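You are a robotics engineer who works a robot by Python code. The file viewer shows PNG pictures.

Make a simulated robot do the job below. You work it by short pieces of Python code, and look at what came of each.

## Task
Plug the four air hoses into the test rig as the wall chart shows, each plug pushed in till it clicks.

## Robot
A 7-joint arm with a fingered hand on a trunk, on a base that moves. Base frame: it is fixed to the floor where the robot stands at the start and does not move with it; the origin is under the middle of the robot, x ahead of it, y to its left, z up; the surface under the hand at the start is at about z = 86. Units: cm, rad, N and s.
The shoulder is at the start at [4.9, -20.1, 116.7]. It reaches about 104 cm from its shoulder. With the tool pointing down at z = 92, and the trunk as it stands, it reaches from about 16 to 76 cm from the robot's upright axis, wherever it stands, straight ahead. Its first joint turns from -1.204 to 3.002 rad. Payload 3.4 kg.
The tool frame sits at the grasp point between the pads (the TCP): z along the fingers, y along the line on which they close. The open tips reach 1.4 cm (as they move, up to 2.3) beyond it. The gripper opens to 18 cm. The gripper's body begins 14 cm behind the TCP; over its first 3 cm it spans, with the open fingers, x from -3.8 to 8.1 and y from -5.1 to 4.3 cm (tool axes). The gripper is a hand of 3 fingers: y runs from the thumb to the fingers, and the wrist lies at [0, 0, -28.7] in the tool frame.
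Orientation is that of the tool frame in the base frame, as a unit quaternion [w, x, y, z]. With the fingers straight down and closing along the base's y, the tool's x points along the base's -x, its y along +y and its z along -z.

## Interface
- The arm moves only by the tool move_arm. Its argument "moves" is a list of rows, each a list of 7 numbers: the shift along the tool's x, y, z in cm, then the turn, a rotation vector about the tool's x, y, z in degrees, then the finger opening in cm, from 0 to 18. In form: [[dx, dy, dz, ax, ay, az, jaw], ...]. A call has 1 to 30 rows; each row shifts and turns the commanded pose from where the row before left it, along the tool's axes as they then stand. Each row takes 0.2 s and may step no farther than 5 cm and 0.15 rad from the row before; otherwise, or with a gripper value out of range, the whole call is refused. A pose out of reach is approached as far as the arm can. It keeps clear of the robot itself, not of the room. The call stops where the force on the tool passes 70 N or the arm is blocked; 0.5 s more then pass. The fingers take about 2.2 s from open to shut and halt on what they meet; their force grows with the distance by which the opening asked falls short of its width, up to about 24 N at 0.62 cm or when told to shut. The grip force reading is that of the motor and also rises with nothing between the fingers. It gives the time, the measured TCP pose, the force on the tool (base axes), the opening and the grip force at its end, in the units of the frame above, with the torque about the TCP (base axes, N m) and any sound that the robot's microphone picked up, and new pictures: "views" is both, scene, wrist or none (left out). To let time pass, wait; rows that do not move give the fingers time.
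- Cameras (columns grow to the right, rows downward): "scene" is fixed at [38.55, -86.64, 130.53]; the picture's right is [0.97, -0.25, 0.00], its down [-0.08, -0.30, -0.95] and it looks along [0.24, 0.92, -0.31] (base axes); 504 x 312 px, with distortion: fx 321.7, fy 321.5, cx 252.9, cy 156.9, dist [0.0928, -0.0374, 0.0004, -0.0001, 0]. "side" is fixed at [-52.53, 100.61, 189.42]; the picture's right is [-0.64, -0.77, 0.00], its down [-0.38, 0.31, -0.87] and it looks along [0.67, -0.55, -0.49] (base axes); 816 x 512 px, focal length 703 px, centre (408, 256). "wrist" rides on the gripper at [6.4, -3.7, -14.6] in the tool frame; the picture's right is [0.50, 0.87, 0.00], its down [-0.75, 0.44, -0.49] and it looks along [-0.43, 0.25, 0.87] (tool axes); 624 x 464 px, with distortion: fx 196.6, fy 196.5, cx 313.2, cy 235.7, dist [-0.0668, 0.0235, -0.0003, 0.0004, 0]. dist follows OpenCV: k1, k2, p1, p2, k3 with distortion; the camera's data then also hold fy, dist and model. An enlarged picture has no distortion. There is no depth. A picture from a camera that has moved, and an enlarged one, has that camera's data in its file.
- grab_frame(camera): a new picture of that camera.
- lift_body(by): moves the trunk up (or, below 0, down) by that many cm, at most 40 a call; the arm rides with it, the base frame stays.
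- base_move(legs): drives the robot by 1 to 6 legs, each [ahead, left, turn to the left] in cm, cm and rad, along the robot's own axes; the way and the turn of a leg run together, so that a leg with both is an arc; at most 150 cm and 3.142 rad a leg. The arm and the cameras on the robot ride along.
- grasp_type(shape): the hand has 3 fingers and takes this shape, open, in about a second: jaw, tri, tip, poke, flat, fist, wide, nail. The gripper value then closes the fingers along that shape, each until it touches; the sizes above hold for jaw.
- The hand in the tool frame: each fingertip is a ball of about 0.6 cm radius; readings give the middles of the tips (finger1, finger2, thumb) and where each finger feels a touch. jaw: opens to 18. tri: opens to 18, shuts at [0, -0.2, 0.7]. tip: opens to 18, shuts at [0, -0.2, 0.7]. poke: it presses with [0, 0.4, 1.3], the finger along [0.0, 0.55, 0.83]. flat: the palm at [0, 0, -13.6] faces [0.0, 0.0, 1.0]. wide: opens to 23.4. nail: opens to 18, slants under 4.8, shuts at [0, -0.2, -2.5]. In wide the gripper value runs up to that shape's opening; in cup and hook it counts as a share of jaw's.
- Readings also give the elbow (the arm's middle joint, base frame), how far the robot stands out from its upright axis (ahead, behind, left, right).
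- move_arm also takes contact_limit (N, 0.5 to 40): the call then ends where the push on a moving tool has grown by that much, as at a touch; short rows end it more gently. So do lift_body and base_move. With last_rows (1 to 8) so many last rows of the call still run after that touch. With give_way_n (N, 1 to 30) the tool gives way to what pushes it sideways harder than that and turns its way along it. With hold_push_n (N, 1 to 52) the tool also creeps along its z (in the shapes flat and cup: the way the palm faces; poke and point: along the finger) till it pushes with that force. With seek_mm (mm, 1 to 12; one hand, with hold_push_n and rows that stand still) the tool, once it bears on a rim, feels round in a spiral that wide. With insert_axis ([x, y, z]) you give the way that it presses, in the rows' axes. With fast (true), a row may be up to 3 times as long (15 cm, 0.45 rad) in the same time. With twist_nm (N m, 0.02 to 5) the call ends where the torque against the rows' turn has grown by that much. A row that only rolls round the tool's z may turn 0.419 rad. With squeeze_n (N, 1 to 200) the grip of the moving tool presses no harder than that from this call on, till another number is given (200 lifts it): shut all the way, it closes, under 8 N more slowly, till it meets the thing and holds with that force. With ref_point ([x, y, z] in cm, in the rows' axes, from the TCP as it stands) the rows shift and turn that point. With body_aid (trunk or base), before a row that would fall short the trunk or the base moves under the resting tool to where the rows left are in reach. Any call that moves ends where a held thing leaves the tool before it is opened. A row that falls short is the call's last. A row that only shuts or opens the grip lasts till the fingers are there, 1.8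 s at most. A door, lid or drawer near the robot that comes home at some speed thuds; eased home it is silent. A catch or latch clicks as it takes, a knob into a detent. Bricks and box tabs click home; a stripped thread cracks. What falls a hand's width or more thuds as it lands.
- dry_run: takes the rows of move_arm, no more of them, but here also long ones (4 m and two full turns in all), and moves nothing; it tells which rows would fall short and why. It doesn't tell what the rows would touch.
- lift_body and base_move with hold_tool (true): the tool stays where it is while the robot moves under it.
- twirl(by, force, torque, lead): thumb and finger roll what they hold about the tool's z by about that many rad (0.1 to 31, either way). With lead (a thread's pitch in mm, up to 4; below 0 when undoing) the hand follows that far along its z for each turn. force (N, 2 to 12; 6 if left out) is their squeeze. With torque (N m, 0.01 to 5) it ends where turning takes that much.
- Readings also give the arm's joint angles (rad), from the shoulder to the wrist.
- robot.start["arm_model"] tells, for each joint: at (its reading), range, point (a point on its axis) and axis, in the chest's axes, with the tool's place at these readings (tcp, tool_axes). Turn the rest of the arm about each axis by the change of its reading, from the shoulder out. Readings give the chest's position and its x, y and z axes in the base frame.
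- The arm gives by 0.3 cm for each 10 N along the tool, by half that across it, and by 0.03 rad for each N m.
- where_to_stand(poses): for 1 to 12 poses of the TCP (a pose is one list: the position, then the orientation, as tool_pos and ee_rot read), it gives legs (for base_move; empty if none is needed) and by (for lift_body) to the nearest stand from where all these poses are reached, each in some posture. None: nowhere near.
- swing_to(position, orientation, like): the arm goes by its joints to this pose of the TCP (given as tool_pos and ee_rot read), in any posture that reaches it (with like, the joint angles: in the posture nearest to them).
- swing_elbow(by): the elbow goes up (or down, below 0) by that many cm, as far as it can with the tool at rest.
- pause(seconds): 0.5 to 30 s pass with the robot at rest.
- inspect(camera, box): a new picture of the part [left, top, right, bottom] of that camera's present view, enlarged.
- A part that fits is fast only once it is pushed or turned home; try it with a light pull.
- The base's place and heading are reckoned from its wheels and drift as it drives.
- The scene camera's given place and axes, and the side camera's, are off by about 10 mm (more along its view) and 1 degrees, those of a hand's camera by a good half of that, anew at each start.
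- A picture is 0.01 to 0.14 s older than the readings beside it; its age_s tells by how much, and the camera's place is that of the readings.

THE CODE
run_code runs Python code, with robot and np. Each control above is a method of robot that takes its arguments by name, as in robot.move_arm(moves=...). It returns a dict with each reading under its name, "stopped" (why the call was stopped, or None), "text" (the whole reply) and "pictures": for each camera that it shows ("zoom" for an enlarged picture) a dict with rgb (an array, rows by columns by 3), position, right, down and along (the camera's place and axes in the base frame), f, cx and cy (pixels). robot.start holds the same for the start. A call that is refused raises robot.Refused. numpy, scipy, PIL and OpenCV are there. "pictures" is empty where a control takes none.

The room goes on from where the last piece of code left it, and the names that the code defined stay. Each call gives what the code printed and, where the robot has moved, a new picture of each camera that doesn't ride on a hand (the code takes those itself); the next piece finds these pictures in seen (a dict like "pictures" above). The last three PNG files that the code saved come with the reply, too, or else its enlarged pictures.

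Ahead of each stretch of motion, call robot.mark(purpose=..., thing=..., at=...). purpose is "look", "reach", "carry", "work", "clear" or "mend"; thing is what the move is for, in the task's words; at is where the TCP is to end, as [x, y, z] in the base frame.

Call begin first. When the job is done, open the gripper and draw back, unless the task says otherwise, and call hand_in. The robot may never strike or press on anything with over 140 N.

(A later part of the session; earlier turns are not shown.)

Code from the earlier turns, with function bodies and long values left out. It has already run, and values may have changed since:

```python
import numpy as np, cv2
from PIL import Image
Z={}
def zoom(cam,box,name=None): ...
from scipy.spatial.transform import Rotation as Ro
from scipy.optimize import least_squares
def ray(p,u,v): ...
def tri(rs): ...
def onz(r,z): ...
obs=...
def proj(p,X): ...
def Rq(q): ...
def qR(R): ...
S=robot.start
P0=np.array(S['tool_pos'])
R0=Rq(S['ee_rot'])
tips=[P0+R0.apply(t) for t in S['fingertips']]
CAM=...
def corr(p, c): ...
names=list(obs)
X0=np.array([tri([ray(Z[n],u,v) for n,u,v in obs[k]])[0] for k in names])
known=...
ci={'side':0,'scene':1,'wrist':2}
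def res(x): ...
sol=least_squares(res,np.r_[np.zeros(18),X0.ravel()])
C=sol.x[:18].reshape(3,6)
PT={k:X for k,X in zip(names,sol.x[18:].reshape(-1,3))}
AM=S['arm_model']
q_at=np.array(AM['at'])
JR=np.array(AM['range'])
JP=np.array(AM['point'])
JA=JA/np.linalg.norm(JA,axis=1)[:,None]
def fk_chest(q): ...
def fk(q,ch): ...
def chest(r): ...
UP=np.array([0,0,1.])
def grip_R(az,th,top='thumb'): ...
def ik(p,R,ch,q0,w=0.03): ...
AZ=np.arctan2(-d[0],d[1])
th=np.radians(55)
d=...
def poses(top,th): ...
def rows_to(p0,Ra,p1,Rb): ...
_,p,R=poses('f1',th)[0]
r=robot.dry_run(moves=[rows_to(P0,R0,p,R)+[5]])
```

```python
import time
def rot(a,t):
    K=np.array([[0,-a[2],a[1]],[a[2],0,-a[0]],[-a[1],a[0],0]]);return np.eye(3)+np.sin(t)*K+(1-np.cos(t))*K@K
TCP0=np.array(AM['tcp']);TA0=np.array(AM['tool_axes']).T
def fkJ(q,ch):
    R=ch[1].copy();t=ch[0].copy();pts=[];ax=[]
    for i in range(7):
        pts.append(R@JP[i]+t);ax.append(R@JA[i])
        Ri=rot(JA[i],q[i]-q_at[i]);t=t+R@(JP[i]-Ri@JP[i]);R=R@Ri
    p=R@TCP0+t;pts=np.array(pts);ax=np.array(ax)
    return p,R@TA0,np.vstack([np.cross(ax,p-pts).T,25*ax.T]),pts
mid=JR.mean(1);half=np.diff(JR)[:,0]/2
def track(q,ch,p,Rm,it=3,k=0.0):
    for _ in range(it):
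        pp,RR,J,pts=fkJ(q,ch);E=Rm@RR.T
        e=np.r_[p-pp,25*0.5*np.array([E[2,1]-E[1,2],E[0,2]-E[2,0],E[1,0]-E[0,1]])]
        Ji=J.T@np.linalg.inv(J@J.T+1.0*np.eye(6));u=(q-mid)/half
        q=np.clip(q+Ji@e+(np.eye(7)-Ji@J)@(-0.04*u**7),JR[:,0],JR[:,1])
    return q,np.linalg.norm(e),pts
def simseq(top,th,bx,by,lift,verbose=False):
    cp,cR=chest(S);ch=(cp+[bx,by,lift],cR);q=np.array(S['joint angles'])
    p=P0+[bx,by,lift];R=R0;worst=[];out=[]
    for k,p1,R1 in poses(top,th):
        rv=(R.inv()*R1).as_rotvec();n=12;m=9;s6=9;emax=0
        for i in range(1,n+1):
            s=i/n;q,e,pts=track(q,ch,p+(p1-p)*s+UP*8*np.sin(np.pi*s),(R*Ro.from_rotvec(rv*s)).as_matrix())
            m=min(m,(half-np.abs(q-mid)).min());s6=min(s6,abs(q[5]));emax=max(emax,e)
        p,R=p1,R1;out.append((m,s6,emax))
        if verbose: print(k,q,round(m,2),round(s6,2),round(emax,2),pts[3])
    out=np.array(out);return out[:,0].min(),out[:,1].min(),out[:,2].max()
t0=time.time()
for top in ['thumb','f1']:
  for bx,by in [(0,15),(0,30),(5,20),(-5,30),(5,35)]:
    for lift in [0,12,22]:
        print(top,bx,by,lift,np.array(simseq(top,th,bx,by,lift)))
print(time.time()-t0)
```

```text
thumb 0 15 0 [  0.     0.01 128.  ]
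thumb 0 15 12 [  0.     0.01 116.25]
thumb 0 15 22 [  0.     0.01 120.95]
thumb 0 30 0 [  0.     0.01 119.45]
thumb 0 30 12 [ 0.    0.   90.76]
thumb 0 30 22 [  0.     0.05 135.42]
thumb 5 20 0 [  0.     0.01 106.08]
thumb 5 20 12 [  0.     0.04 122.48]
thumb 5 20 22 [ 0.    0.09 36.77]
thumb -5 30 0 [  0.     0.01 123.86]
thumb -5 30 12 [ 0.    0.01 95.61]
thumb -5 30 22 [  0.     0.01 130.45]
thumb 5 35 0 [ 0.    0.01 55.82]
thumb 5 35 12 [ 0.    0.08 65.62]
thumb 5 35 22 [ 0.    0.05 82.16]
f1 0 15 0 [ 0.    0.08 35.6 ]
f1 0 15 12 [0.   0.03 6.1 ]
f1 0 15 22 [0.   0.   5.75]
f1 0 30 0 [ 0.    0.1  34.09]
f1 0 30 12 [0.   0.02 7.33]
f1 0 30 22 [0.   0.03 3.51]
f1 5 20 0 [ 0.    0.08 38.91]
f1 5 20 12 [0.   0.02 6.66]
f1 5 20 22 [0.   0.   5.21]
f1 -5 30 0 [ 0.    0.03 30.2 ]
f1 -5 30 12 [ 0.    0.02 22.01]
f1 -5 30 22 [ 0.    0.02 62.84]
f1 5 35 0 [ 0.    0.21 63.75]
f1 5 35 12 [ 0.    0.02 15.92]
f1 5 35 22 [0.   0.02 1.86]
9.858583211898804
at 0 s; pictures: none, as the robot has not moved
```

```python
for bx,by,lift in [(5,35,22),(5,28,25),(8,30,22),(2,35,25)]:
    print(bx,by,lift);simseq('f1',np.radians(52),bx,by,lift,True)
```

```text
5 35 22
r1 [ 0.97  0.92 -1.6   1.45 -0.85  0.97  2.26] 0.07 0.97 0.01 [ 29.7  -13.69 122.11]
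A [ 1.32  0.85 -2.09  1.75 -0.17 -0.76  2.98] 0.0 0.08 4.79 [ 35.24 -12.15 128.16]
r2 [ 0.87  0.93 -1.35  1.08  0.3  -1.13  3.  ] 0.0 0.85 2.04 [ 28.38 -14.08 121.28]
BLOW [ 1.31  0.94 -2.33  0.73  0.86  0.47  2.13] 0.02 0.06 0.23 [ 31.98 -14.96 128.38]
g1 [ 1.35  1.04 -2.26  1.14 -0.23  1.15  1.74] 0.18 0.51 0.06 [ 29.76 -17.02 130.14]
C [ 0.86  1.02 -1.45  1.67 -0.06 -0.54  2.51] 0.35 0.09 0.02 [ 25.88 -16.24 122.58]
g2 [ 0.55  0.97 -0.95  1.33  0.15 -1.34  3.  ] 0.0 0.66 1.28 [ 22.12 -15.53 118.47]
UP [ 0.67  1.08 -1.11  1.48  0.37 -0.29  1.97] 0.02 0.29 0.02 [ 22.24 -17.65 122.15]
w1 [ 1.59  0.76 -2.57  1.74  0.37  0.44  1.55] 0.0 0.0 17.93 [ 38.66 -10.33 133.97]
B [ 0.74  0.93 -1.3   1.74 -0.04 -0.68  2.4 ] 0.03 0.05 0.01 [ 25.91 -14.   118.88]
w2 [ 0.21  0.65 -0.53  1.67 -0.19 -1.87  3.  ] 0.0 0.86 1.5 [ 16.5   -7.6  108.15]
DOWN [ 0.66  1.07 -0.99  1.39  0.82 -0.27  1.49] 0.08 0.27 0.15 [ 22.25 -17.61 122.08]
b2 [ 0.02  0.23 -0.44  1.82 -0.71 -1.95  2.83] 0.06 0.45 0.29 [  9.87   7.2  100.98]
IN [ 0.34  0.44 -0.73  1.79 -0.1  -0.95  1.82] 0.09 0.95 0.0 [ 20.84   0.46 104.74]
b1 [ 0.71  0.87 -1.39  2.12  1.28 -0.59  0.37] 0.25 0.57 0.0 [ 25.89 -12.61 116.99]
OUT [ 0.38  0.16 -0.88  1.67 -0.34 -1.08  1.93] 0.26 0.58 0.01 [ 22.69  11.17 102.59]
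5 28 25
r1 [ 0.93  0.77 -1.59  1.39 -0.91  0.89  2.33] 0.08 0.89 0.02 [ 31.88 -16.54 121.62]
A [ 1.21  0.69 -2.01  1.68 -0.15 -0.86  2.95] 0.0 0.08 4.62 [ 37.61 -14.42 126.94]
r2 [ 0.73  0.81 -1.15  1.12  0.15 -1.26  3.  ] 0.0 0.96 1.83 [ 27.98 -18.21 119.91]
BLOW [ 1.11  1.01 -1.83  0.97  0.68  0.19  1.99] 0.03 0.05 0.11 [ 28.91 -23.13 129.01]
g1 [ 1.27  0.97 -2.18  1.21 -0.25  1.01  1.79] 0.37 0.26 0.03 [ 31.1  -22.41 130.85]
C [ 0.79  0.87 -1.41  1.64 -0.12 -0.65  2.51] 0.42 0.08 0.01 [ 27.73 -19.46 121.27]
g2 [ 0.46  0.81 -0.82  1.35  0.   -1.45  3.  ] 0.0 0.78 1.0 [ 21.99 -18.71 116.62]
UP [ 0.56  0.94 -0.99  1.5   0.21 -0.4   2.01] 0.05 0.4 0.01 [ 22.54 -21.5  120.25]
w1 [ 1.58  0.54 -2.57  1.78  0.92  0.36  1.14] 0.0 0.03 4.55 [ 43.54 -10.18 136.49]
B [ 0.5   0.66 -0.99  1.68 -0.08 -0.79  2.13] 0.06 0.07 0.09 [ 24.13 -13.52 113.05]
w2 [ 0.16  0.3  -0.34  1.56 -0.57 -1.8   2.86] 0.14 0.95 0.0 [ 15.37  -2.63 105.08]
DOWN [ 0.46  0.89 -0.72  1.44  0.57 -0.41  1.51] 0.25 0.41 0.06 [ 21.36 -20.58 118.42]
b2 [-0.02 -0.06 -0.35  1.66 -0.99 -1.79  2.79] 0.21 0.6 0.13 [  8.52  11.25 103.37]
IN [ 0.31  0.22 -0.7   1.65 -0.25 -0.92  1.77] 0.25 0.92 0.0 [ 20.21   1.61 105.16]
b1 [ 0.65  0.68 -1.39  2.    1.11 -0.62  0.48] 0.35 0.62 0.0 [ 27.04 -13.91 115.  ]
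OUT [ 0.34 -0.05 -0.83  1.45 -0.5  -0.99  1.92] 0.35 0.63 0.0 [ 21.33  12.34 105.22]
8 30 22
r1 [ 0.96  0.89 -1.62  1.56 -0.92  0.85  2.37] 0.08 0.85 0.02 [ 33.05 -17.92 121.25]
A [ 1.29  0.79 -2.09  1.84 -0.16 -0.92  2.98] 0.0 0.07 6.24 [ 39.52 -15.35 126.93]
r2 [ 0.72  0.96 -1.18  1.31  0.2  -1.3   3.  ] 0.0 1.01 2.76 [ 28.23 -20.1  120.  ]
BLOW [ 1.16  1.15 -1.84  1.13  0.68  0.16  1.96] 0.0 0.06 0.12 [ 28.64 -23.92 128.93]
g1 [ 1.32  1.1  -2.19  1.35 -0.33  1.    1.82] 0.33 0.25 0.02 [ 30.89 -23.18 130.39]
C [ 0.9   1.   -1.56  1.78 -0.14 -0.68  2.63] 0.37 0.06 0.01 [ 29.76 -20.85 122.72]
g2 [ 0.42  0.97 -0.85  1.52  0.09 -1.48  3.  ] 0.0 0.8 2.72 [ 22.58 -20.66 117.31]
UP [ 0.49  1.06 -0.94  1.64  0.22 -0.42  2.05] 0.0 0.42 0.08 [ 22.71 -22.34 119.99]
w1 [ 1.16  0.9  -1.77  1.96  1.85 -0.44 -0.  ] 0.38 0.23 0.02 [ 35.71 -18.2  125.47]
B [ 0.49  0.79 -1.02  1.84 -0.07 -0.84  2.19] 0.34 0.26 0.05 [ 25.62 -15.46 112.66]
w2 [ 0.1   0.42 -0.36  1.73 -0.48 -1.89  2.87] 0.11 1.0 0.01 [ 15.9   -5.02 103.33]
DOWN [ 0.37  1.   -0.66  1.57  0.58 -0.43  1.56] 0.17 0.43 0.05 [ 21.33 -21.48 117.98]
b2 [-0.08  0.02 -0.38  1.83 -0.95 -1.87  2.74] 0.14 0.61 0.11 [  9.1   10.18 100.38]
IN [ 0.25  0.28 -0.68  1.82 -0.22 -1.01  1.75] 0.17 1.01 0.0 [ 21.03   1.09 102.12]
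b1 [ 0.54  0.76 -1.29  2.15  1.04 -0.69  0.52] 0.2 0.69 0.0 [ 26.56 -14.37 112.1 ]
OUT [ 0.29  0.01 -0.84  1.64 -0.48 -1.09  1.87] 0.23 0.71 0.0 [ 22.32  12.07 101.45]
2 35 25
r1 [ 0.94  0.82 -1.57  1.26 -0.83  1.03  2.19] 0.08 1.03 0.02 [ 28.29 -11.02 122.87]
A [ 1.22  0.79 -1.99  1.59 -0.18 -0.68  2.96] 0.0 0.08 2.25 [ 32.83 -10.25 128.29]
r2 [ 0.9   0.76 -1.36  0.78  0.3  -1.01  3.  ] 0.0 0.78 1.07 [ 28.96  -9.44 121.59]
BLOW [ 1.09  0.64 -2.57  0.14  1.28  0.72  2.41] 0.0 0.05 2.94 [ 32.13  -9.42 125.7 ]
g1 [-1.15  2.57  1.19  0.03  2.86 -2.01 -3.  ] 0.0 0.84 87.55 [ 39.35  -3.56 151.45]
C [-1.15  2.57  1.38  0.03  2.86 -2.01 -3.  ] 0.0 2.01 57.17 [ 39.26  -3.41 152.04]
g2 [-1.15  2.57  0.31  0.03  2.79 -2.01 -3.  ] 0.0 2.01 51.44 [ 38.94  -5.19 149.36]
UP [ 1.53  0.94 -2.14  1.25  2.86  0.15 -0.28] 0.0 0.15 52.87 [ 28.18 -16.72 135.87]
w1 [ 1.24  0.83 -1.82  1.64  2.33 -0.58 -0.48] 0.0 0.02 1.6 [ 32.39 -11.27 129.44]
B [ 1.75  0.5  -2.57  1.61  2.86  0.66  0.27] 0.0 0.09 8.41 [ 41.46  -2.19 142.06]
w2 [ 0.28  0.59 -0.23  1.6   2.84  1.79 -0.45] 0.0 0.82 22.25 [ 16.04  -6.   110.68]
DOWN [ 0.63  0.12  0.92  1.26  2.86  1.1  -3.  ] 0.0 0.99 27.86 [ 26.69   6.   109.92]
b2 [ 0.04 -0.4   0.3   1.97  1.96  1.33 -0.99] 0.0 0.91 20.41 [  7.95  29.01 105.89]
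IN [ 0.27  0.15 -0.1   1.68  2.86  0.93 -2.11] 0.0 0.93 15.73 [ 16.65   8.82 104.97]
b1 [-0.24 -0.14  0.07  2.28  2.86  1.67 -3.  ] 0.0 1.02 34.49 [ -3.04  20.99 104.98]
OUT [ 0.19 -0.4   0.07  1.62  2.86  0.8  -2.4 ] 0.0 0.8 34.6 [ 13.22  29.68 106.72]
at 0 s; pictures: none, as the robot has not moved
```

```python
qn=np.array(S['joint angles'])
def track(q,ch,p,Rm,it=3):
    for _ in range(it):
        pp,RR,J,pts=fkJ(q,ch);E=Rm@RR.T
        e=np.r_[p-pp,25*0.5*np.array([E[2,1]-E[1,2],E[0,2]-E[2,0],E[1,0]-E[0,1]])]
        Ji=J.T@np.linalg.inv(J@J.T+1.0*np.eye(6));u=(q-mid)/half
        g=-0.05*u**7;g[0]+=0.05*(1.6-q[0]);g[2]+=0.05*(-1.4-q[2])
        q=np.clip(q+Ji@e+(np.eye(7)-Ji@J)@g,JR[:,0],JR[:,1])
    return q,np.linalg.norm(e),pts
def seq():
    L=[]
    for k,pt in [('r2','BLOW'),('r1','A'),('g1','C'),('g2','UP'),('w2','DOWN'),('w1','B'),('b2','IN'),('b1','OUT')]:
        d=PT[k+'tip']-PT[k+'b'];az=np.arctan2(d[1],d[0])
        L.append((k,PT[k+'b']+[0,0,1],az));L.append((pt,PT[pt]+[-2,0,1],AZ))
    return L
def simseq(top,th,bx,by,lift,verbose=False):
    cp,cR=chest(S);ch=(cp+[bx,by,lift],cR);q=qn.copy()
    p=P0+[bx,by,lift];az=-np.pi/2;t=0;out=[]
    for k,p1,az1 in seq():
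        n=12;m=9;s6=9;emax=0
        for i in range(1,n+1):
            s=i/n;q,e,pts=track(q,ch,p+(p1-p)*s+UP*8*np.sin(np.pi*s),grip_R(az+(az1-az)*s,t+(th-t)*s,top).as_matrix())
            m=min(m,(half-np.abs(q-mid)).min());s6=min(s6,abs(q[5]));emax=max(emax,e)
        p,az,t=p1,az1,th;out.append((m,s6,emax))
        if verbose: print(k,q,round(m,2),round(s6,2),round(emax,2),pts[3])
    out=np.array(out);return out[:,0].min(),out[:,1].min(),out[:,2].max()
for bx,by in [(0,0),(0,15),(0,30),(5,10),(5,20),(-5,25),(5,35)]:
    for lift in [-12,-5,0,8]:
        print(bx,by,lift,np.array(simseq('thumb',np.radians(52),bx,by,lift)))
```

```text
0 0 -12 [0.   0.79 7.87]
0 0 -5 [0.   0.68 8.03]
0 0 0 [0.   0.57 8.92]
0 0 8 [ 0.    0.33 11.74]
0 15 -12 [0.   0.79 6.48]
0 15 -5 [0.   0.64 6.06]
0 15 0 [0.   0.53 5.49]
0 15 8 [0.   0.22 6.09]
0 30 -12 [0.   0.78 7.36]
0 30 -5 [0.   0.63 6.26]
0 30 0 [0.   0.52 6.13]
0 30 8 [0.   0.33 5.67]
5 10 -12 [0.   0.78 6.14]
5 10 -5 [0.   0.62 6.14]
5 10 0 [0.   0.46 6.14]
5 10 8 [0.   0.02 7.1 ]
5 20 -12 [0.   0.78 7.83]
5 20 -5 [0.   0.61 7.2 ]
5 20 0 [0.   0.5  6.54]
5 20 8 [0.   0.1  7.58]
-5 25 -12 [0.   0.79 6.3 ]
-5 25 -5 [0.   0.65 5.22]
-5 25 0 [0.   0.54 5.1 ]
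-5 25 8 [0.   0.36 4.59]
5 35 -12 [0.   0.77 7.82]
5 35 -5 [0.   0.61 7.55]
5 35 0 [0.   0.49 7.26]
5 35 8 [0.   0.3  6.47]
at 0 s; pictures: none, as the robot has not moved
```

```python
for bx,by,lift in [(0,0,0),(2,18,0),(0,25,4)]:
    print(bx,by,lift);simseq('thumb',np.radians(52),bx,by,lift,True)
```

```text
0 0 0
r2 [ 1.76  0.59 -1.91  1.39 -2.23  1.76  2.08] 0.0 1.76 1.95 [ 38.42 -39.01 119.12]
BLOW [ 1.61  0.98 -1.61  1.47 -2.05  0.65  0.59] 0.27 0.65 0.02 [ 28.8  -50.34 115.32]
r1 [ 1.33  0.26 -1.49  1.39 -1.12  0.92 -1.08] 0.67 0.64 0.01 [ 40.74 -27.05 104.44]
A [ 1.63  0.1  -1.59  1.39 -2.47  1.22  1.33] 0.39 0.6 0.01 [ 43.41 -20.8  115.37]
g1 [ 1.29  0.75 -1.44  1.59 -1.    0.99 -1.24] 0.44 0.65 0.02 [ 33.1  -44.04 105.92]
C [ 1.6   0.37 -1.55  1.56 -2.47  1.17  1.24] 0.39 0.63 0.02 [ 41.83 -30.91 114.43]
g2 [ 1.63  0.67 -1.7   1.6  -2.31  2.01  2.19] 0.0 1.31 0.56 [ 37.   -41.38 115.  ]
UP [ 1.63  0.67 -1.6   1.63 -2.38  0.97  1.09] 0.02 0.97 0.0 [ 36.9  -41.58 115.73]
w2 [ 1.78  0.28 -1.98  1.54 -1.74  2.01  2.79] 0.0 1.18 4.93 [ 42.55 -27.87 119.62]
DOWN [ 1.73  0.77 -1.75  1.61 -2.29  0.82  1.05] 0.0 0.82 0.53 [ 34.72 -44.5  118.49]
w1 [ 1.36  0.24 -1.51  1.41 -1.31  0.73 -0.73] 0.64 0.64 0.0 [ 41.19 -26.16 105.3 ]
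B [ 1.6   0.24 -1.55  1.49 -2.49  1.21  1.28] 0.37 0.62 0.01 [ 42.9  -26.08 114.32]
b2 [ 1.81 -0.12 -2.02  1.41 -1.5   2.01  2.95] 0.0 1.4 4.94 [ 42.58 -12.81 120.44]
IN [ 1.77 -0.08 -1.78  1.23 -2.32  1.13  1.45] 0.0 1.13 0.51 [ 42.76 -13.64 120.1 ]
b1 [ 1.44  0.03 -1.64  1.45 -1.52  0.59 -0.34] 0.37 0.57 0.01 [ 42.38 -18.21 108.02]
OUT [ 1.61 -0.4  -1.57  0.7  -2.48  1.16  1.25] 0.0 0.57 8.92 [ 38.94  -2.11 114.81]
2 18 0
r2 [ 1.73  0.95 -1.83  1.44 -2.39  1.59  1.85] 0.0 1.59 2.59 [ 31.81 -31.54 117.62]
BLOW [ 1.47  1.2  -1.52  1.25 -1.46  0.52 -0.17] 0.43 0.52 0.04 [ 23.54 -36.77 113.65]
r1 [ 1.34  0.71 -1.54  1.69 -0.98  0.96 -1.25] 0.72 0.55 0.0 [ 36.37 -24.85 106.77]
A [ 1.59  0.57 -1.54  1.78 -2.48  1.18  1.24] 0.38 0.61 0.02 [ 40.82 -20.23 114.16]
g1 [ 1.29  1.1  -1.49  1.61 -0.8   1.15 -1.57] 0.47 0.65 0.03 [ 25.63 -35.04 109.56]
C [ 1.58  0.81 -1.53  1.8  -2.41  1.01  1.08] 0.46 0.62 0.02 [ 35.48 -27.87 114.39]
g2 [ 1.54  1.05 -1.56  1.68 -2.49  1.84  1.92] 0.17 1.15 0.0 [ 28.47 -33.96 114.01]
UP [ 1.55  1.06 -1.52  1.67 -2.19  0.75  0.73] 0.2 0.75 0.01 [ 28.32 -34.1  114.48]
w2 [ 1.72  0.77 -1.86  1.83 -2.06  2.01  2.57] 0.0 0.95 5.76 [ 36.53 -26.78 117.  ]
DOWN [ 1.65  1.12 -1.67  1.57 -2.01  0.61  0.55] 0.0 0.61 2.05 [ 26.39 -35.39 116.2 ]
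w1 [ 1.33  0.7  -1.52  1.73 -1.17  0.76 -0.93] 0.66 0.61 0.0 [ 36.72 -24.28 106.54]
B [ 1.55  0.7  -1.5   1.8  -2.46  1.12  1.15] 0.4 0.62 0.01 [ 38.16 -24.41 113.4 ]
b2 [ 1.83  0.34 -2.04  1.87 -1.67  2.01  2.99] 0.0 1.32 5.86 [ 43.77 -12.46 121.21]
IN [ 1.79  0.39 -1.79  1.72 -2.41  1.14  1.47] 0.0 1.14 0.57 [ 43.47 -13.57 120.93]
b1 [ 1.47  0.51 -1.69  1.88 -1.48  0.55 -0.42] 0.48 0.53 0.01 [ 41.26 -18.   109.54]
OUT [ 1.58  0.05 -1.53  1.48 -2.54  1.37  1.38] 0.32 0.54 0.01 [ 45.28  -0.77 113.5 ]
0 25 4
r2 [ 1.62  0.96 -1.78  1.24 -2.44  1.41  1.75] 0.0 1.41 2.4 [ 29.5  -24.76 119.13]
BLOW [ 1.31  1.12 -1.42  0.97 -1.09  0.5  -0.64] 0.4 0.48 0.04 [ 23.33 -28.37 114.32]
r1 [ 1.28  0.82 -1.56  1.62 -0.91  1.02 -1.47] 0.85 0.55 0.01 [ 31.42 -20.96 110.08]
A [ 1.51  0.71 -1.54  1.75 -2.51  1.03  1.16] 0.35 0.53 0.04 [ 35.77 -17.7  116.06]
g1 [ 1.26  1.12 -1.53  1.41 -0.74  1.25 -1.78] 0.47 0.55 0.04 [ 23.04 -28.25 113.03]
C [ 1.54  0.91 -1.58  1.7  -2.38  0.82  0.98] 0.48 0.52 0.05 [ 30.68 -23.6  117.46]
g2 [ 1.46  1.08 -1.55  1.5  -2.54  1.64  1.84] 0.32 0.95 0.0 [ 25.31 -27.57 116.63]
UP [ 1.49  1.1  -1.57  1.49 -2.02  0.56  0.49] 0.32 0.56 0.02 [ 24.96 -27.87 117.35]
w2 [ 1.5   0.92 -1.64  1.77 -2.32  2.01  2.34] 0.0 0.74 3.08 [ 30.33 -23.68 115.9 ]
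DOWN [ 1.53  1.13 -1.66  1.35 -1.73  0.45  0.18] 0.0 0.45 0.79 [ 23.8  -28.61 117.93]
w1 [ 1.27  0.81 -1.54  1.67 -1.02  0.79 -1.19] 0.76 0.47 0.0 [ 31.42 -20.76 109.62]
B [ 1.49  0.82 -1.51  1.74 -2.46  0.94  1.06] 0.4 0.55 0.01 [ 33.02 -21.03 115.92]
b2 [ 1.7   0.54 -1.98  1.88 -1.92  2.01  2.84] 0.0 1.15 6.15 [ 39.23 -12.64 120.3 ]
IN [ 1.71  0.54 -1.8   1.73 -2.48  1.03  1.4 ] 0.0 1.03 1.34 [ 39.51 -12.07 121.76]
b1 [ 1.36  0.68 -1.7   1.87 -1.32  0.55 -0.75] 0.41 0.47 0.01 [ 35.17 -16.83 110.89]
OUT [ 1.49  0.22 -1.52  1.57 -2.61  1.3   1.33] 0.25 0.49 0.02 [ 42.51  -0.29 114.14]
at 0 s; pictures: none, as the robot has not moved
```

```python
ST=dict(S)
def cur(): return np.array(ST['tool_pos'],float),Rq(ST['ee_rot'])
KEYS=['time_s','stopped','tool_pos','ee_rot','contact_force','torque','finger_gap','finger_force','fingertips','joint angles','elbow']
def show(r):
    print('\n'.join(l for l in r['text'].split('\n') if not l.startswith(('chest','stands','trunk','robot x','shape'))))
def go(rows,quiet=False,**kw):
    global ST
    r=robot.move_arm(moves=[[float(x) for x in w] for w in rows],**kw);ST=r
    if not quiet: show(r)
    return r
def mkrows(pl,Rl,jl,start=None):
    p,R=start or cur();rows=[]
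    for p1,R1,j in zip(pl,Rl,jl):
        rows.append(rows_to(p,R,p1,R1)+[j]);p,R=p1,R1
    return rows
def azth(R):
    e=-R.apply([0,1,0]);z=R.apply([0,0,1]);x=R.apply([1,0,0]);a=np.cross(UP,-x)
    a=e*np.sqrt(max(0,1-z[:2]@z[:2]))+z*np.linalg.norm(z[:2])
    return np.arctan2(a[1],a[0]),np.arccos(-z[2])
def ease(n):
    s=np.arange(1,n+1)/n;return 0.35*s+0.65*(3*s**2-2*s**3)
def bez(P,s):
    P=[np.array(x,float) for x in P]
    while len(P)>1: P=[(1-s)*a+s*b for a,b in zip(P[:-1],P[1:])]
    return P[0]
def path(ctrl,az1,th1,jaw,Rend=None,vmax=4.2,wmax=0.135,rs=(0,1),nmin=3,jf=None):
    """Bezier from the present pose through ctrl; the turn runs by azimuth and tilt over the share rs of the way"""
    p0,Ra=cur();az0,th0=azth(Ra)
    d0=(grip_R(az0,th0).inv()*Ra).as_rotvec()
    d1=(grip_R(az1,th1).inv()*Rend).as_rotvec() if Rend is not None else np.zeros(3)
    for n in range(nmin,61):
        ss=ease(n);pl=[bez([p0]+list(ctrl),s) for s in ss]
        u=np.clip((ss-rs[0])/(rs[1]-rs[0]),0,1)
        Rl=[grip_R(az0+(az1-az0)*s,th0+(th1-th0)*s)*Ro.from_rotvec(d0*(1-s)+d1*s) for s in u]
        rows=np.array(mkrows(pl,Rl,[jaw if jf is None else jf(s) for s in ss]))
        if np.linalg.norm(rows[:,:3],axis=1).max()<vmax and np.radians(np.linalg.norm(rows[:,3:6],axis=1).max())<wmax: break
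    return rows
def dry(rows):
    for i in range(0,1): print(robot.dry_run(moves=[[float(x) for x in w] for w in rows[:30]])['text'])
TH=np.radians(52)
d=PT['r2tip']-PT['r2b'];az=np.arctan2(d[1],d[0]);R=grip_R(az,TH);z=R.apply([0,0,1])
goal=PT['r2b']-5*z+[0,0,2.5]
rows=path([goal+[-5,5,12],goal],az,TH,3.5);print(len(rows),goal,np.degrees(azth(R0)),np.degrees(azth(R)));dry(rows)
```

```text
14 [ 66.61 -32.91  92.37] [-90.11   0.11] [-73.25  52.  ]
every row is in reach
fingertips at the last pose, as now bent (base frame): [[57.9, -32.8, 88.3], [73.8, -28.0, 88.3], [68.4, -38.9, 99.7]]
at 0 s; pictures: scene, side
```

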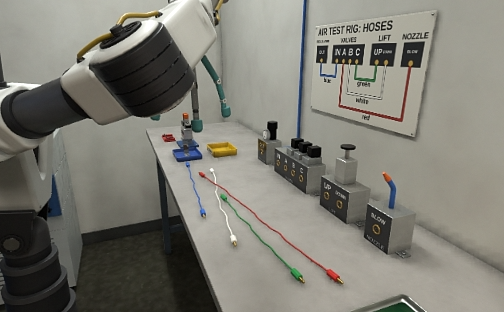

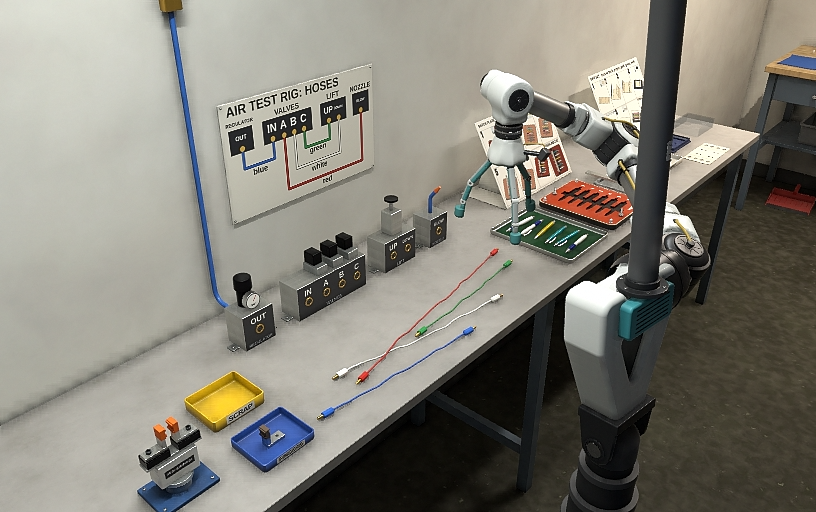

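```python
robot.mark(purpose='reach',thing='red hose plug (right end)',at=[float(x) for x in goal])
r=go(rows,views='wrist');W1=r['pictures']['wrist'];Image.fromarray(W1['rgb']).save('a.png')
u=proj(corr(S['pictures']['scene'],C[1]),goal);Z['c1']=zoom('scene',[u[0]-70,u[1]-65,u[0]+50,u[1]+45],'b')
u=proj(corr(S['pictures']['side'],C[0]),goal);Z['s1']=zoom('side',[u[0]-80,u[1]-50,u[0]+56,u[1]+35],'c')
```

```text
time_s: 4.2
tool_pos: [66.59, -32.8, 92.53]
ee_rot: [0.065, -0.131, 0.889, -0.434]
contact_force: [0.0, -0.1, -0.1]
torque: [-0.03, 0.02, -0.04]
finger_gap: 3.43
finger_force: 0.1
fingertips: [[2.01, 1.17, 0.72], [-1.98, 1.16, 0.66], [0.0, -2.27, 0.67]]
joint angles: [2.018, 0.452, -2.206, 1.442, -1.934, 1.684, 2.203]
elbow: [38.87, -34.28, 127.35]
joints allow a turn about the tool's z of: [0.873, -5.236]
at 4 s; pictures: scene, side, a.png, b.png, c.png
```

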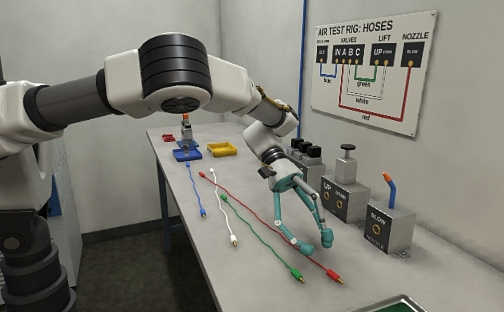

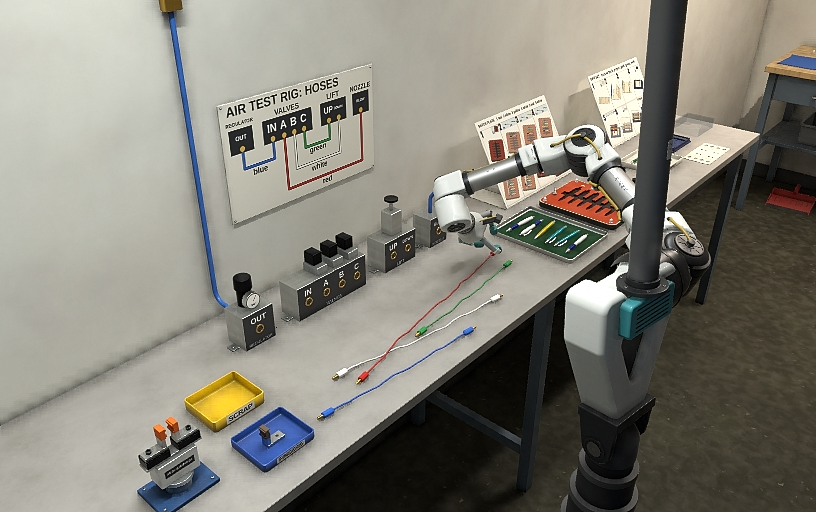

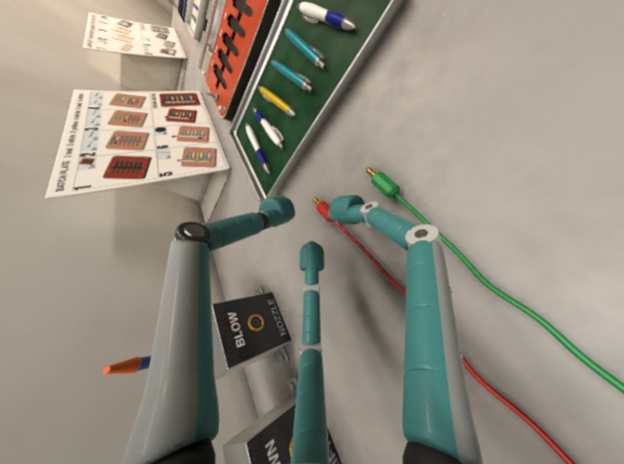

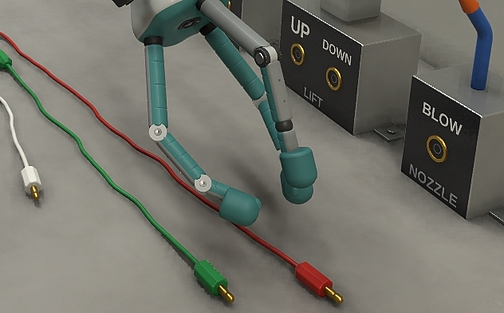

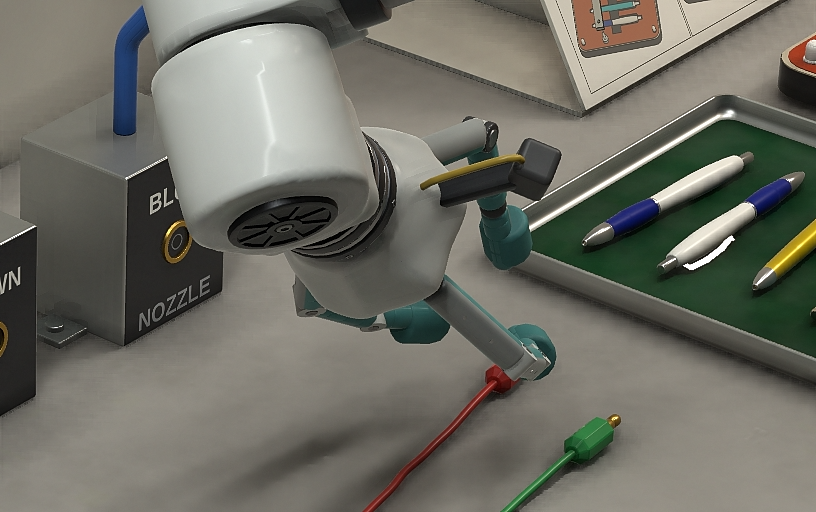

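```python
P1,R1=cur();tips1=[P1+R1.apply(t) for t in ST['fingertips']]
Z['w1']=zoom('wrist',[255,160,405,275],'a')
Z['w1p']=zoom('wrist',[200,275,320,375],'b')
u=proj(corr(S['pictures']['scene'],C[1]),P1);Z['c1b']=zoom('scene',[u[0]-42,u[1]-22,u[0]+42,u[1]+30],'c')
for n,c in [('w1',C[2]),('c1b',C[1]),('s1',C[0]),('c1',C[1])]:
    print(n,[proj(corr(Z[n],c),t) for t in tips1+[PT['r2tip'],PT['r2b'],PT['g2tip'],PT['g2b']]])
print(proj(corr(Z['w1p'],C[2]),PT['BLOW']))
```

```text
w1 [array([324.11, 214.81]), array([234.17, 346.  ]), array([144.88, 215.88]), array([245.65, 150.55]), array([293.23, 201.45]), array([454.56,  28.07]), array([525.21,  90.86])]
c1b [array([204.85, 182.04]), array([289. , 146.1]), array([294.34, 125.01]), array([384.32, 382.7 ]), array([324.18, 333.74]), array([153.76, 381.72]), array([107.36, 331.26])]
s1 [array([513.59, 336.58]), array([438.51, 313.65]), array([499.36, 257.48]), array([534.75, 346.52]), array([509.33, 368.56]), array([619.34, 416.87]), array([589.62, 439.01])]
c1 [array([256.86, 206.12]), array([296.85, 189.04]), array([299.39, 179.02]), array([342.15, 301.48]), array([313.57, 278.21]), array([232.58, 301.02]), array([210.53, 277.04])]
[305.21 213.45]
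at 4 s; pictures: a.png, b.png, c.png
```

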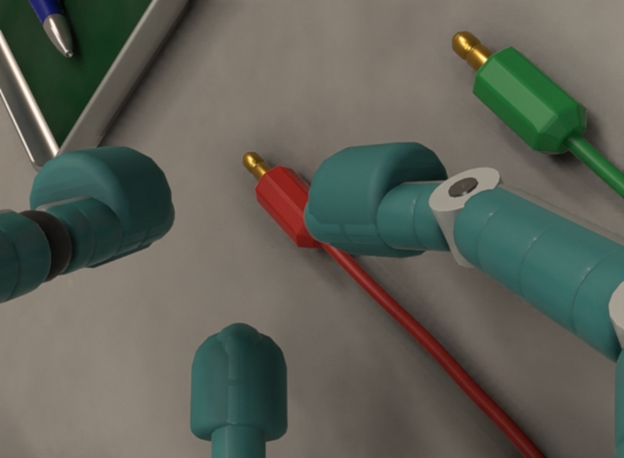

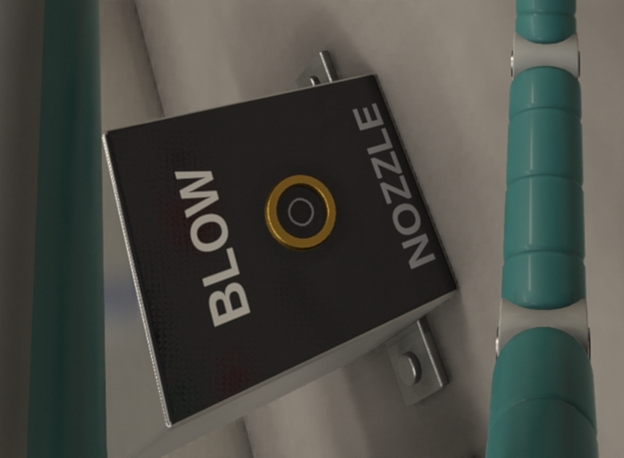

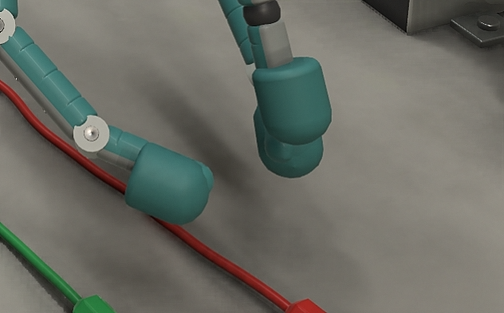

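```python
CAM.update({'w1':'wrist','w1p':'wrist','c1':'scene','c1b':'scene','s1':'side'})
obs['BLOW']+= [('w1p',300.5,212),('c1',436.5,149)]
obs['r2tip']+=[('w1',247.5,154),('c1',340,302)]
obs['g2tip']+=[('w1',457,35),('c1',232,301),('s1',618,417)]
obs['g2b']+=[('w1',528,100),('c1',209,278),('s1',589,439)]
obs['r2b']+=[('c1',312,279)]
known+=[('w1',238,345,tips1[1])]
def bundle(verbose=True):
    global C,PT
    names=list(obs);X0=np.array([PT[k] if k in PT else tri([ray(Z[n],u,v) for n,u,v in obs[k]])[0] for k in names])
    def res(x):
        C=x[:18].reshape(3,6);X=x[18:].reshape(-1,3);r=[]
        PP={n:corr(Z[n],C[ci[CAM[n]]]) for n in CAM}
        for k,Xk in zip(names,X):
            for n,u,v in obs[k]:
                s=1.2 if k[0].isupper() else 2.0
                if CAM[n]=='wrist': s=np.hypot(s,0.04*Z[n]['f']/np.linalg.norm(Xk-Z[n]['position']))
                r+=list((proj(PP[n],Xk)-[u,v])/s)
        for n,u,v,Xk in known: r+=list((proj(PP[n],Xk)-[u,v])/(3 if CAM[n]=='wrist' else 5))
        for i,s in enumerate([1,1,.55]):
            r+=list(C[i,:3]/(np.array([.7,.7,1.2])*s))+list(C[i,3:]/(0.012*s))
        zb=np.array([X[names.index(k),2] for k in names if k.endswith('b') and len(k)==3]);r+=list((zb-zb.mean())/0.05)
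        zp=X[:8,2]; r+=list((zp-zp.mean())/0.03)
        return np.array(r)
    sol=least_squares(res,np.r_[C.ravel(),X0.ravel()])
    C=sol.x[:18].reshape(3,6);PT={k:X for k,X in zip(names,sol.x[18:].reshape(-1,3))}
    if verbose:
        print(np.c_[C[:,:3],np.degrees(C[:,3:])],sol.cost)
        for k in names: print(k,PT[k],np.array([np.linalg.norm(proj(cam(n),PT[k])-[u,v]) for n,u,v in obs[k]]).round(1))
def cam(n): return corr(Z[n],C[ci[CAM[n]]])
bundle()
PL=dict(w=1.5,L=2.4,ch=0.3,st=1.5,sr=0.29)
def drawplug(im,p,tip,a,col=(255,255,0)):
    a=a/np.linalg.norm(a);s=np.cross(UP,a);s/=np.linalg.norm(s);u=np.cross(a,s)
    f=tip-a*PL['st'];rr=PL['w']/2/np.cos(np.pi/8)
    def ring(c,r,n=8): return np.array([proj(p,c+r*(s*np.cos(t)+u*np.sin(t))) for t in (np.arange(n)+.5)*2*np.pi/n])
    def poly(P): cv2.polylines(im,[np.round(P*16).astype(np.int32)],True,col,1,cv2.LINE_AA,4)
    A,B=ring(f,rr),ring(f-a*PL['L'],rr);poly(A);poly(B)
    poly(cv2.convexHull(np.vstack([A,B]).astype(np.float32))[:,0])
    pts=[ring(f,PL['sr'],16)]+[ring(tip-a*PL['sr']*(1-np.sin(t)),PL['sr']*np.cos(t),16) for t in np.linspace(0,1.55,6)]
    poly(cv2.convexHull(np.vstack(pts).astype(np.float32))[:,0])
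Z['w1g']=zoom('wrist',[350,150,420,210]);CAM['w1g']='wrist'
for n,f in [('w1g','a'),('cD','b'),('sD','c')]:
    im=Z[n]['rgb'].copy()
    for k in ['g2','r2','w1','r1','b1']:
        if np.abs(proj(cam(n),PT[k+'b'])).max()<1500: drawplug(im,cam(n),PT[k+'tip'],PT[k+'tip']-PT[k+'b'])
    Image.fromarray(im).save(f+'.png')
```

```text
[[ 0.41  0.25  0.67 -0.26  0.98  0.29]
 [-0.33 -0.34 -0.71 -0.21 -0.1   0.18]
 [ 0.1  -0.26 -0.47 -0.59  0.28 -0.29]] 17.730067930594664
OUT [74.   37.9  90.34] [0.1 0.4 0.2]
IN [76.15 22.54 90.34] [0.3 0.2 0. ]
A [76.99 16.61 90.34] [0.3 0.6 0.6]
B [77.71 11.16 90.34] [0. 0.]
C [78.47  5.7  90.34] [0.2 0.1 0.5]
UP [80.48 -8.68 90.33] [0.5 0.2 0.5]
DOWN [ 81.34 -14.62  90.34] [0.4 0.4 0.7]
BLOW [ 83.24 -28.46  90.34] [0.2 0.4 2.8 1.9 0.3]
r2tip [ 68.76 -39.33  86.6 ] [1.  1.2 2.  1.4 1.7]
g2tip [ 61.37 -37.32  86.6 ] [1.  0.4 2.1 1.5 0.4 0.6]
w2tip [ 50.57 -21.61  86.54] [0.9 0.8 1.4]
b2tip [44.94 -5.9  86.47] [1.1 2.1 2.2]
g1tip [51.69  8.31 86.57] [0.4 0.3 0.9]
r1tip [46.67 29.95 86.66] [0.1 0.8 0.9]
w1tip [51.53 33.01 86.62] [0.4 1.1]
b1tip [42.99 42.86 86.69] [0.3 1.3]
r2b [ 67.96 -36.64  86.67] [0.5 0.4 1.4]
g2b [ 60.79 -34.56  86.65] [1.1 1.  1.8 1.6 0.8]
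w2b [ 50.61 -18.77  86.67] [0.3 0.7 0.2]
b2b [44.77 -2.98 86.68] [0.9 0.9 0.8]
g1b [52.19  5.6  86.66] [0.6 0.3 0.8]
r1b [47.58 27.31 86.66] [0.1 0.7 0.1]
w1b [51.73 30.24 86.68] [0.5 1.7 1.1]
b1b [43.1  40.03 86.66] [0.3 1.2]
at 4 s; pictures: a.png, b.png, c.png
```

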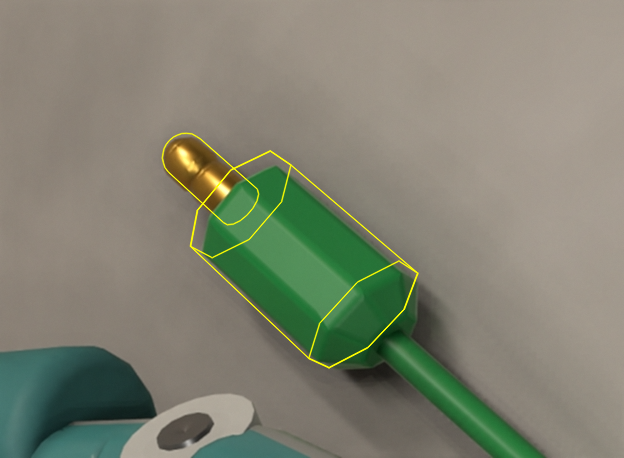

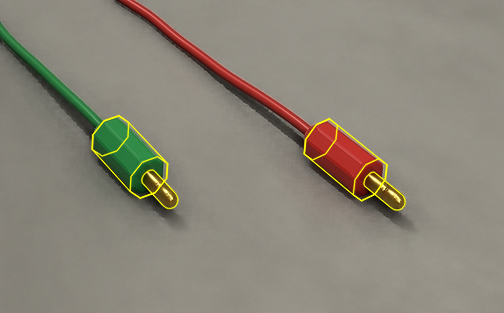

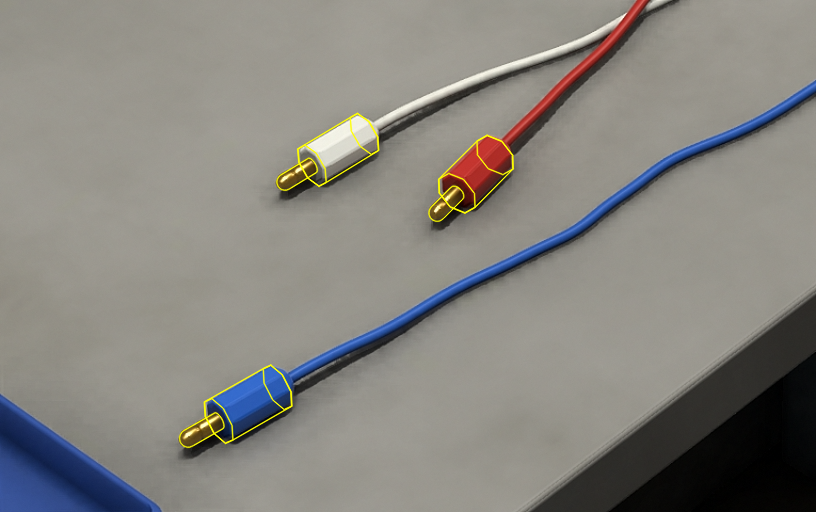

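```python
Z['W1']=W1;CAM['W1']='wrist'
def tool(X): return R1.inv().apply(X-P1)
rad=np.array([.866,.5,0]);tan=np.array([.5,-.866,0])
for nm,o in [('distal',[('w1',463,187),('c1b',91,133)]),('mid',[('W1',423.5,233),('c1',158,132)])]:
    X,e=tri([ray(cam(n),u,v) for n,u,v in o]);t=tool(X);print(nm,t@rad,t@tan,t[2],e)
def capmesh(rd,rb,phi,Rc,off,Lc,endl,zb=0.7):
    # ball middle at radius rb; link slants inward by phi; cap axis lies off outward of the ball
    zt=np.array([0,0,1.]);ax=zt*np.cos(phi)-rd*np.sin(phi);ou=rd*np.cos(phi)+zt*np.sin(phi);tn=np.cross(ax,ou)
    b=rd*rb+zt*zb;c=b+ou*off;P=[]
    for t in np.linspace(0,2*np.pi,24,endpoint=False):
        w=ou*np.cos(t)+tn*np.sin(t);P.append(c+w*Rc-ax*Lc)
        for g in np.linspace(0,1.57,7): P.append(c+w*(Rc-endl[1]+endl[1]*np.cos(g))+ax*(endl[0]-endl[1]+endl[1]*np.sin(g)))
    return np.array(P),b
RD=[np.array([.866,.5,0]),np.array([-.866,.5,0]),np.array([0,-1.,0])]
def drawcaps(n,par,P,R,ft):
    im=Z[n]['rgb'].copy();p=cam(n)
    for rd,t in zip(RD,ft):
        M,b=capmesh(rd,np.hypot(t[0],t[1]),*par,zb=t[2])
        U=np.array([proj(p,P+R.apply(m)) for m in M]).astype(np.float32)
        cv2.polylines(im,[np.round(cv2.convexHull(U)[:,0]*16).astype(np.int32)],True,(255,255,0),1,cv2.LINE_AA,4)
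        X=P+R.apply(b);u=proj(p,X);cv2.circle(im,(int(u[0]),int(u[1])),int(p['f']*.6/((X-p['position'])@p['along'])),(255,0,0),1)
    return im
par=(np.radians(30),1.1,0.3,2.0,(0.4,0.8))
for n,f in [('w1','a'),('c1b','b'),('s1','c')]: Image.fromarray(drawcaps(n,par,P1,R1,ST['fingertips'])).save(f+'.png')
```

```text
distal 4.971200834403062 0.5931184078544866 -2.3249745668130495 [0.01, 0.01]
mid 6.290417044210146 0.5890969195274537 -7.2562541221721215 [0.04, 0.04]
at 4 s; pictures: a.png, b.png, c.png
```

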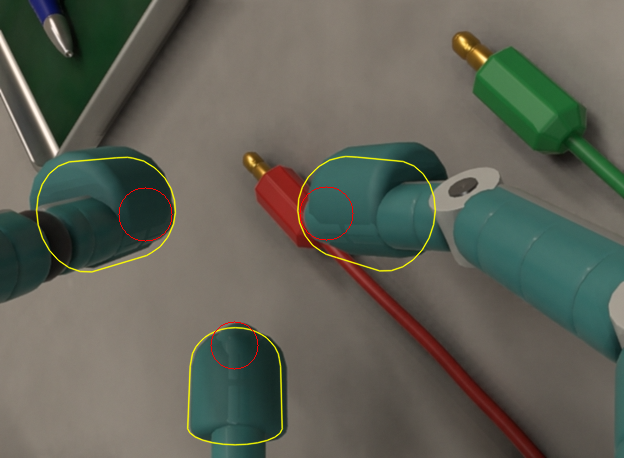

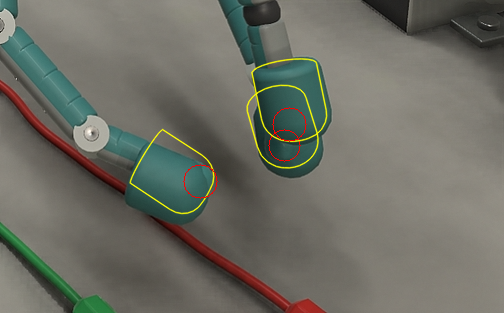

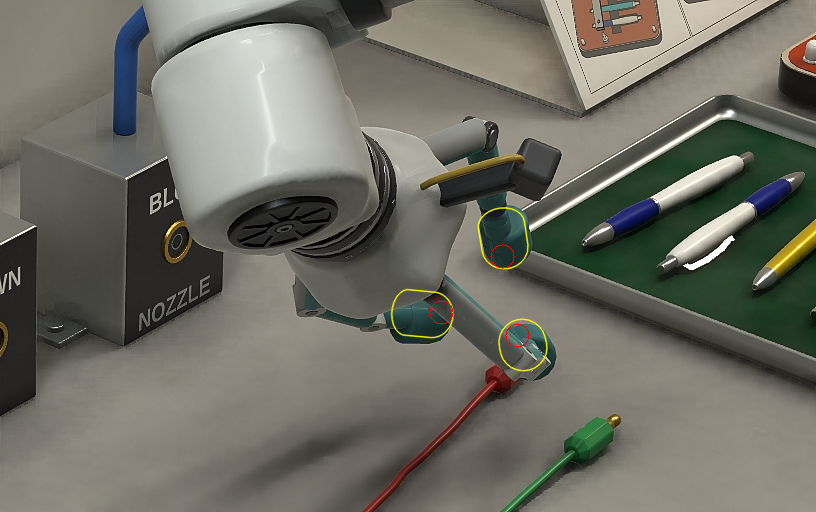

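```python
sil={('c1b',0):[(141,146),(150,142),(175,150),(200,160),(208,200),(200,215),(185,223),(170,222),(150,215),(128,203),(125,195),(131,170)],
('c1b',2):[(253,72),(254,90),(260,120),(272,138),(297,145),(320,137),(331,120),(329,95),(321,63),(310,57),(280,62)],
('c1b',1):[(255,125),(260,155),(272,172),(290,177),(310,172),(322,158),(324,143)],
('w1',0):[(310,185),(325,160),(345,147),(410,142),(432,150),(445,172),(400,257),(350,253),(320,243)],
('w1',2):[(165,180),(150,157),(130,147),(65,152),(42,168),(31,200),(92,267),(135,250)],
('w1',1):[(191,425),(191,370),(200,348),(215,334),(262,334),(278,350),(287,375),(287,425)]}
def projN(p,X):
    d=np.asarray(X,float)-p['position'];z=d@p['along'];return np.c_[p['f']*(d@p['right'])/z+p['cx'],p['f']*(d@p['down'])/z+p['cy']]
from scipy.spatial import ConvexHull
def sd(U,pts):
    h=ConvexHull(U).equations;return (np.array(pts,float)@h[:,:2].T+h[:,2]).max(1)
ft1=ST['fingertips']
def f(x):
    r=[]
    for (n,i),pts in sil.items():
        M,b=capmesh(RD[i],np.hypot(*ft1[i][:2]),x[0],x[1],x[2],x[3],(x[4],x[5]),zb=ft1[i][2])
        r+=list(sd(projN(cam(n),P1+R1.apply(M))+(x[6:8] if n=='w1' else x[8:10]),pts))
    return np.r_[r,x[6:]/3]
s=least_squares(f,[.6,1.1,.4,2,.5,.8,0,0,0,0],diff_step=1e-3);print(s.x,np.degrees(s.x[0]),np.abs(s.fun).max())
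x=s.x;par=(x[0],x[1],x[2],x[3],(x[4],x[5]))
for n,f_ in [('w1','a'),('c1b','b')]: Image.fromarray(drawcaps(n,par,P1,R1,ft1)).save(f_+'.png')
for t in [0,20,30,35,40,45,50,55,60]:
    R=grip_R(0,np.radians(t));rb=1.3/.866
    M,b=capmesh(RD[0],rb,*par);M=R.apply(M);b=R.apply(b)
    r3=max(0.6,1.3/max(np.sin(np.radians(t)),1e-3)-rb/2);M3,b3=capmesh(RD[2],min(r3,3),*par);M3=R.apply(M3);b3=R.apply(b3)
    dj=R.apply(RD[0]*(rb+2.75)+[0,0,-2.3]);mj=R.apply(RD[0]*(rb+4.4)+[0,0,-7.2])
    print(t,'cap low',round(M[:,2].min()-b[2],2),'joints',round(dj[2]-b[2]-.7,2),round(mj[2]-b[2]-.8,2),'cap fwd',round(M[:,0].max()-b[0],2),'r3',round(r3,2),'thumb ball fwd',round(b3[0]-b[0],2),'thumb cap fwd',round(M3[:,0].max()-b[0],2),'at h',round(M3[M3[:,0].argmax(),2]-b[2],2),'thumb cap low',round(M3[:,2].min()-b3[2],2))
```

```text
[ 0.61  1.18  0.65  1.88  0.68  0.97  4.17  4.79 -5.09 -4.  ] 35.05982520393505 5.848872755295247
0 cap low -1.23 joints 2.3 7.1 cap fwd 0.82 r3 1299.25 thumb ball fwd 3.75 thumb cap fwd 6.33 at h 0.49 thumb cap low -1.23
20 cap low -1.37 joints 1.65 5.87 cap fwd 0.86 r3 3.05 thumb ball fwd 3.52 thumb cap fwd 5.78 at h 2.62 thumb cap low -0.92
30 cap low -1.44 joints 1.21 4.94 cap fwd 0.89 r3 1.85 thumb ball fwd 2.25 thumb cap fwd 4.24 at h 3.01 thumb cap low -0.76
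35 cap low -1.46 joints 0.97 4.41 cap fwd 0.91 r3 1.52 thumb ball fwd 1.86 thumb cap fwd 3.69 at h 3.18 thumb cap low -0.68
40 cap low -1.48 joints 0.71 3.84 cap fwd 0.93 r3 1.27 thumb ball fwd 1.55 thumb cap fwd 3.35 at h 1.75 thumb cap low -0.64
45 cap low -1.5 joints 0.45 3.23 cap fwd 0.94 r3 1.09 thumb ball fwd 1.3 thumb cap fwd 3.07 at h 1.65 thumb cap low -0.61
50 cap low -1.53 joints 0.18 2.59 cap fwd 0.97 r3 0.95 thumb ball fwd 1.09 thumb cap fwd 2.82 at h 1.8 thumb cap low -0.58
55 cap low -1.54 joints -0.11 1.93 cap fwd 1.0 r3 0.84 thumb ball fwd 0.91 thumb cap fwd 2.59 at h 1.95 thumb cap low -0.54
60 cap low -1.54 joints -0.39 1.24 cap fwd 1.03 r3 0.75 thumb ball fwd 0.75 thumb cap fwd 2.38 at h 1.84 thumb cap low -0.52
at 4 s; pictures: a.png, b.png
```

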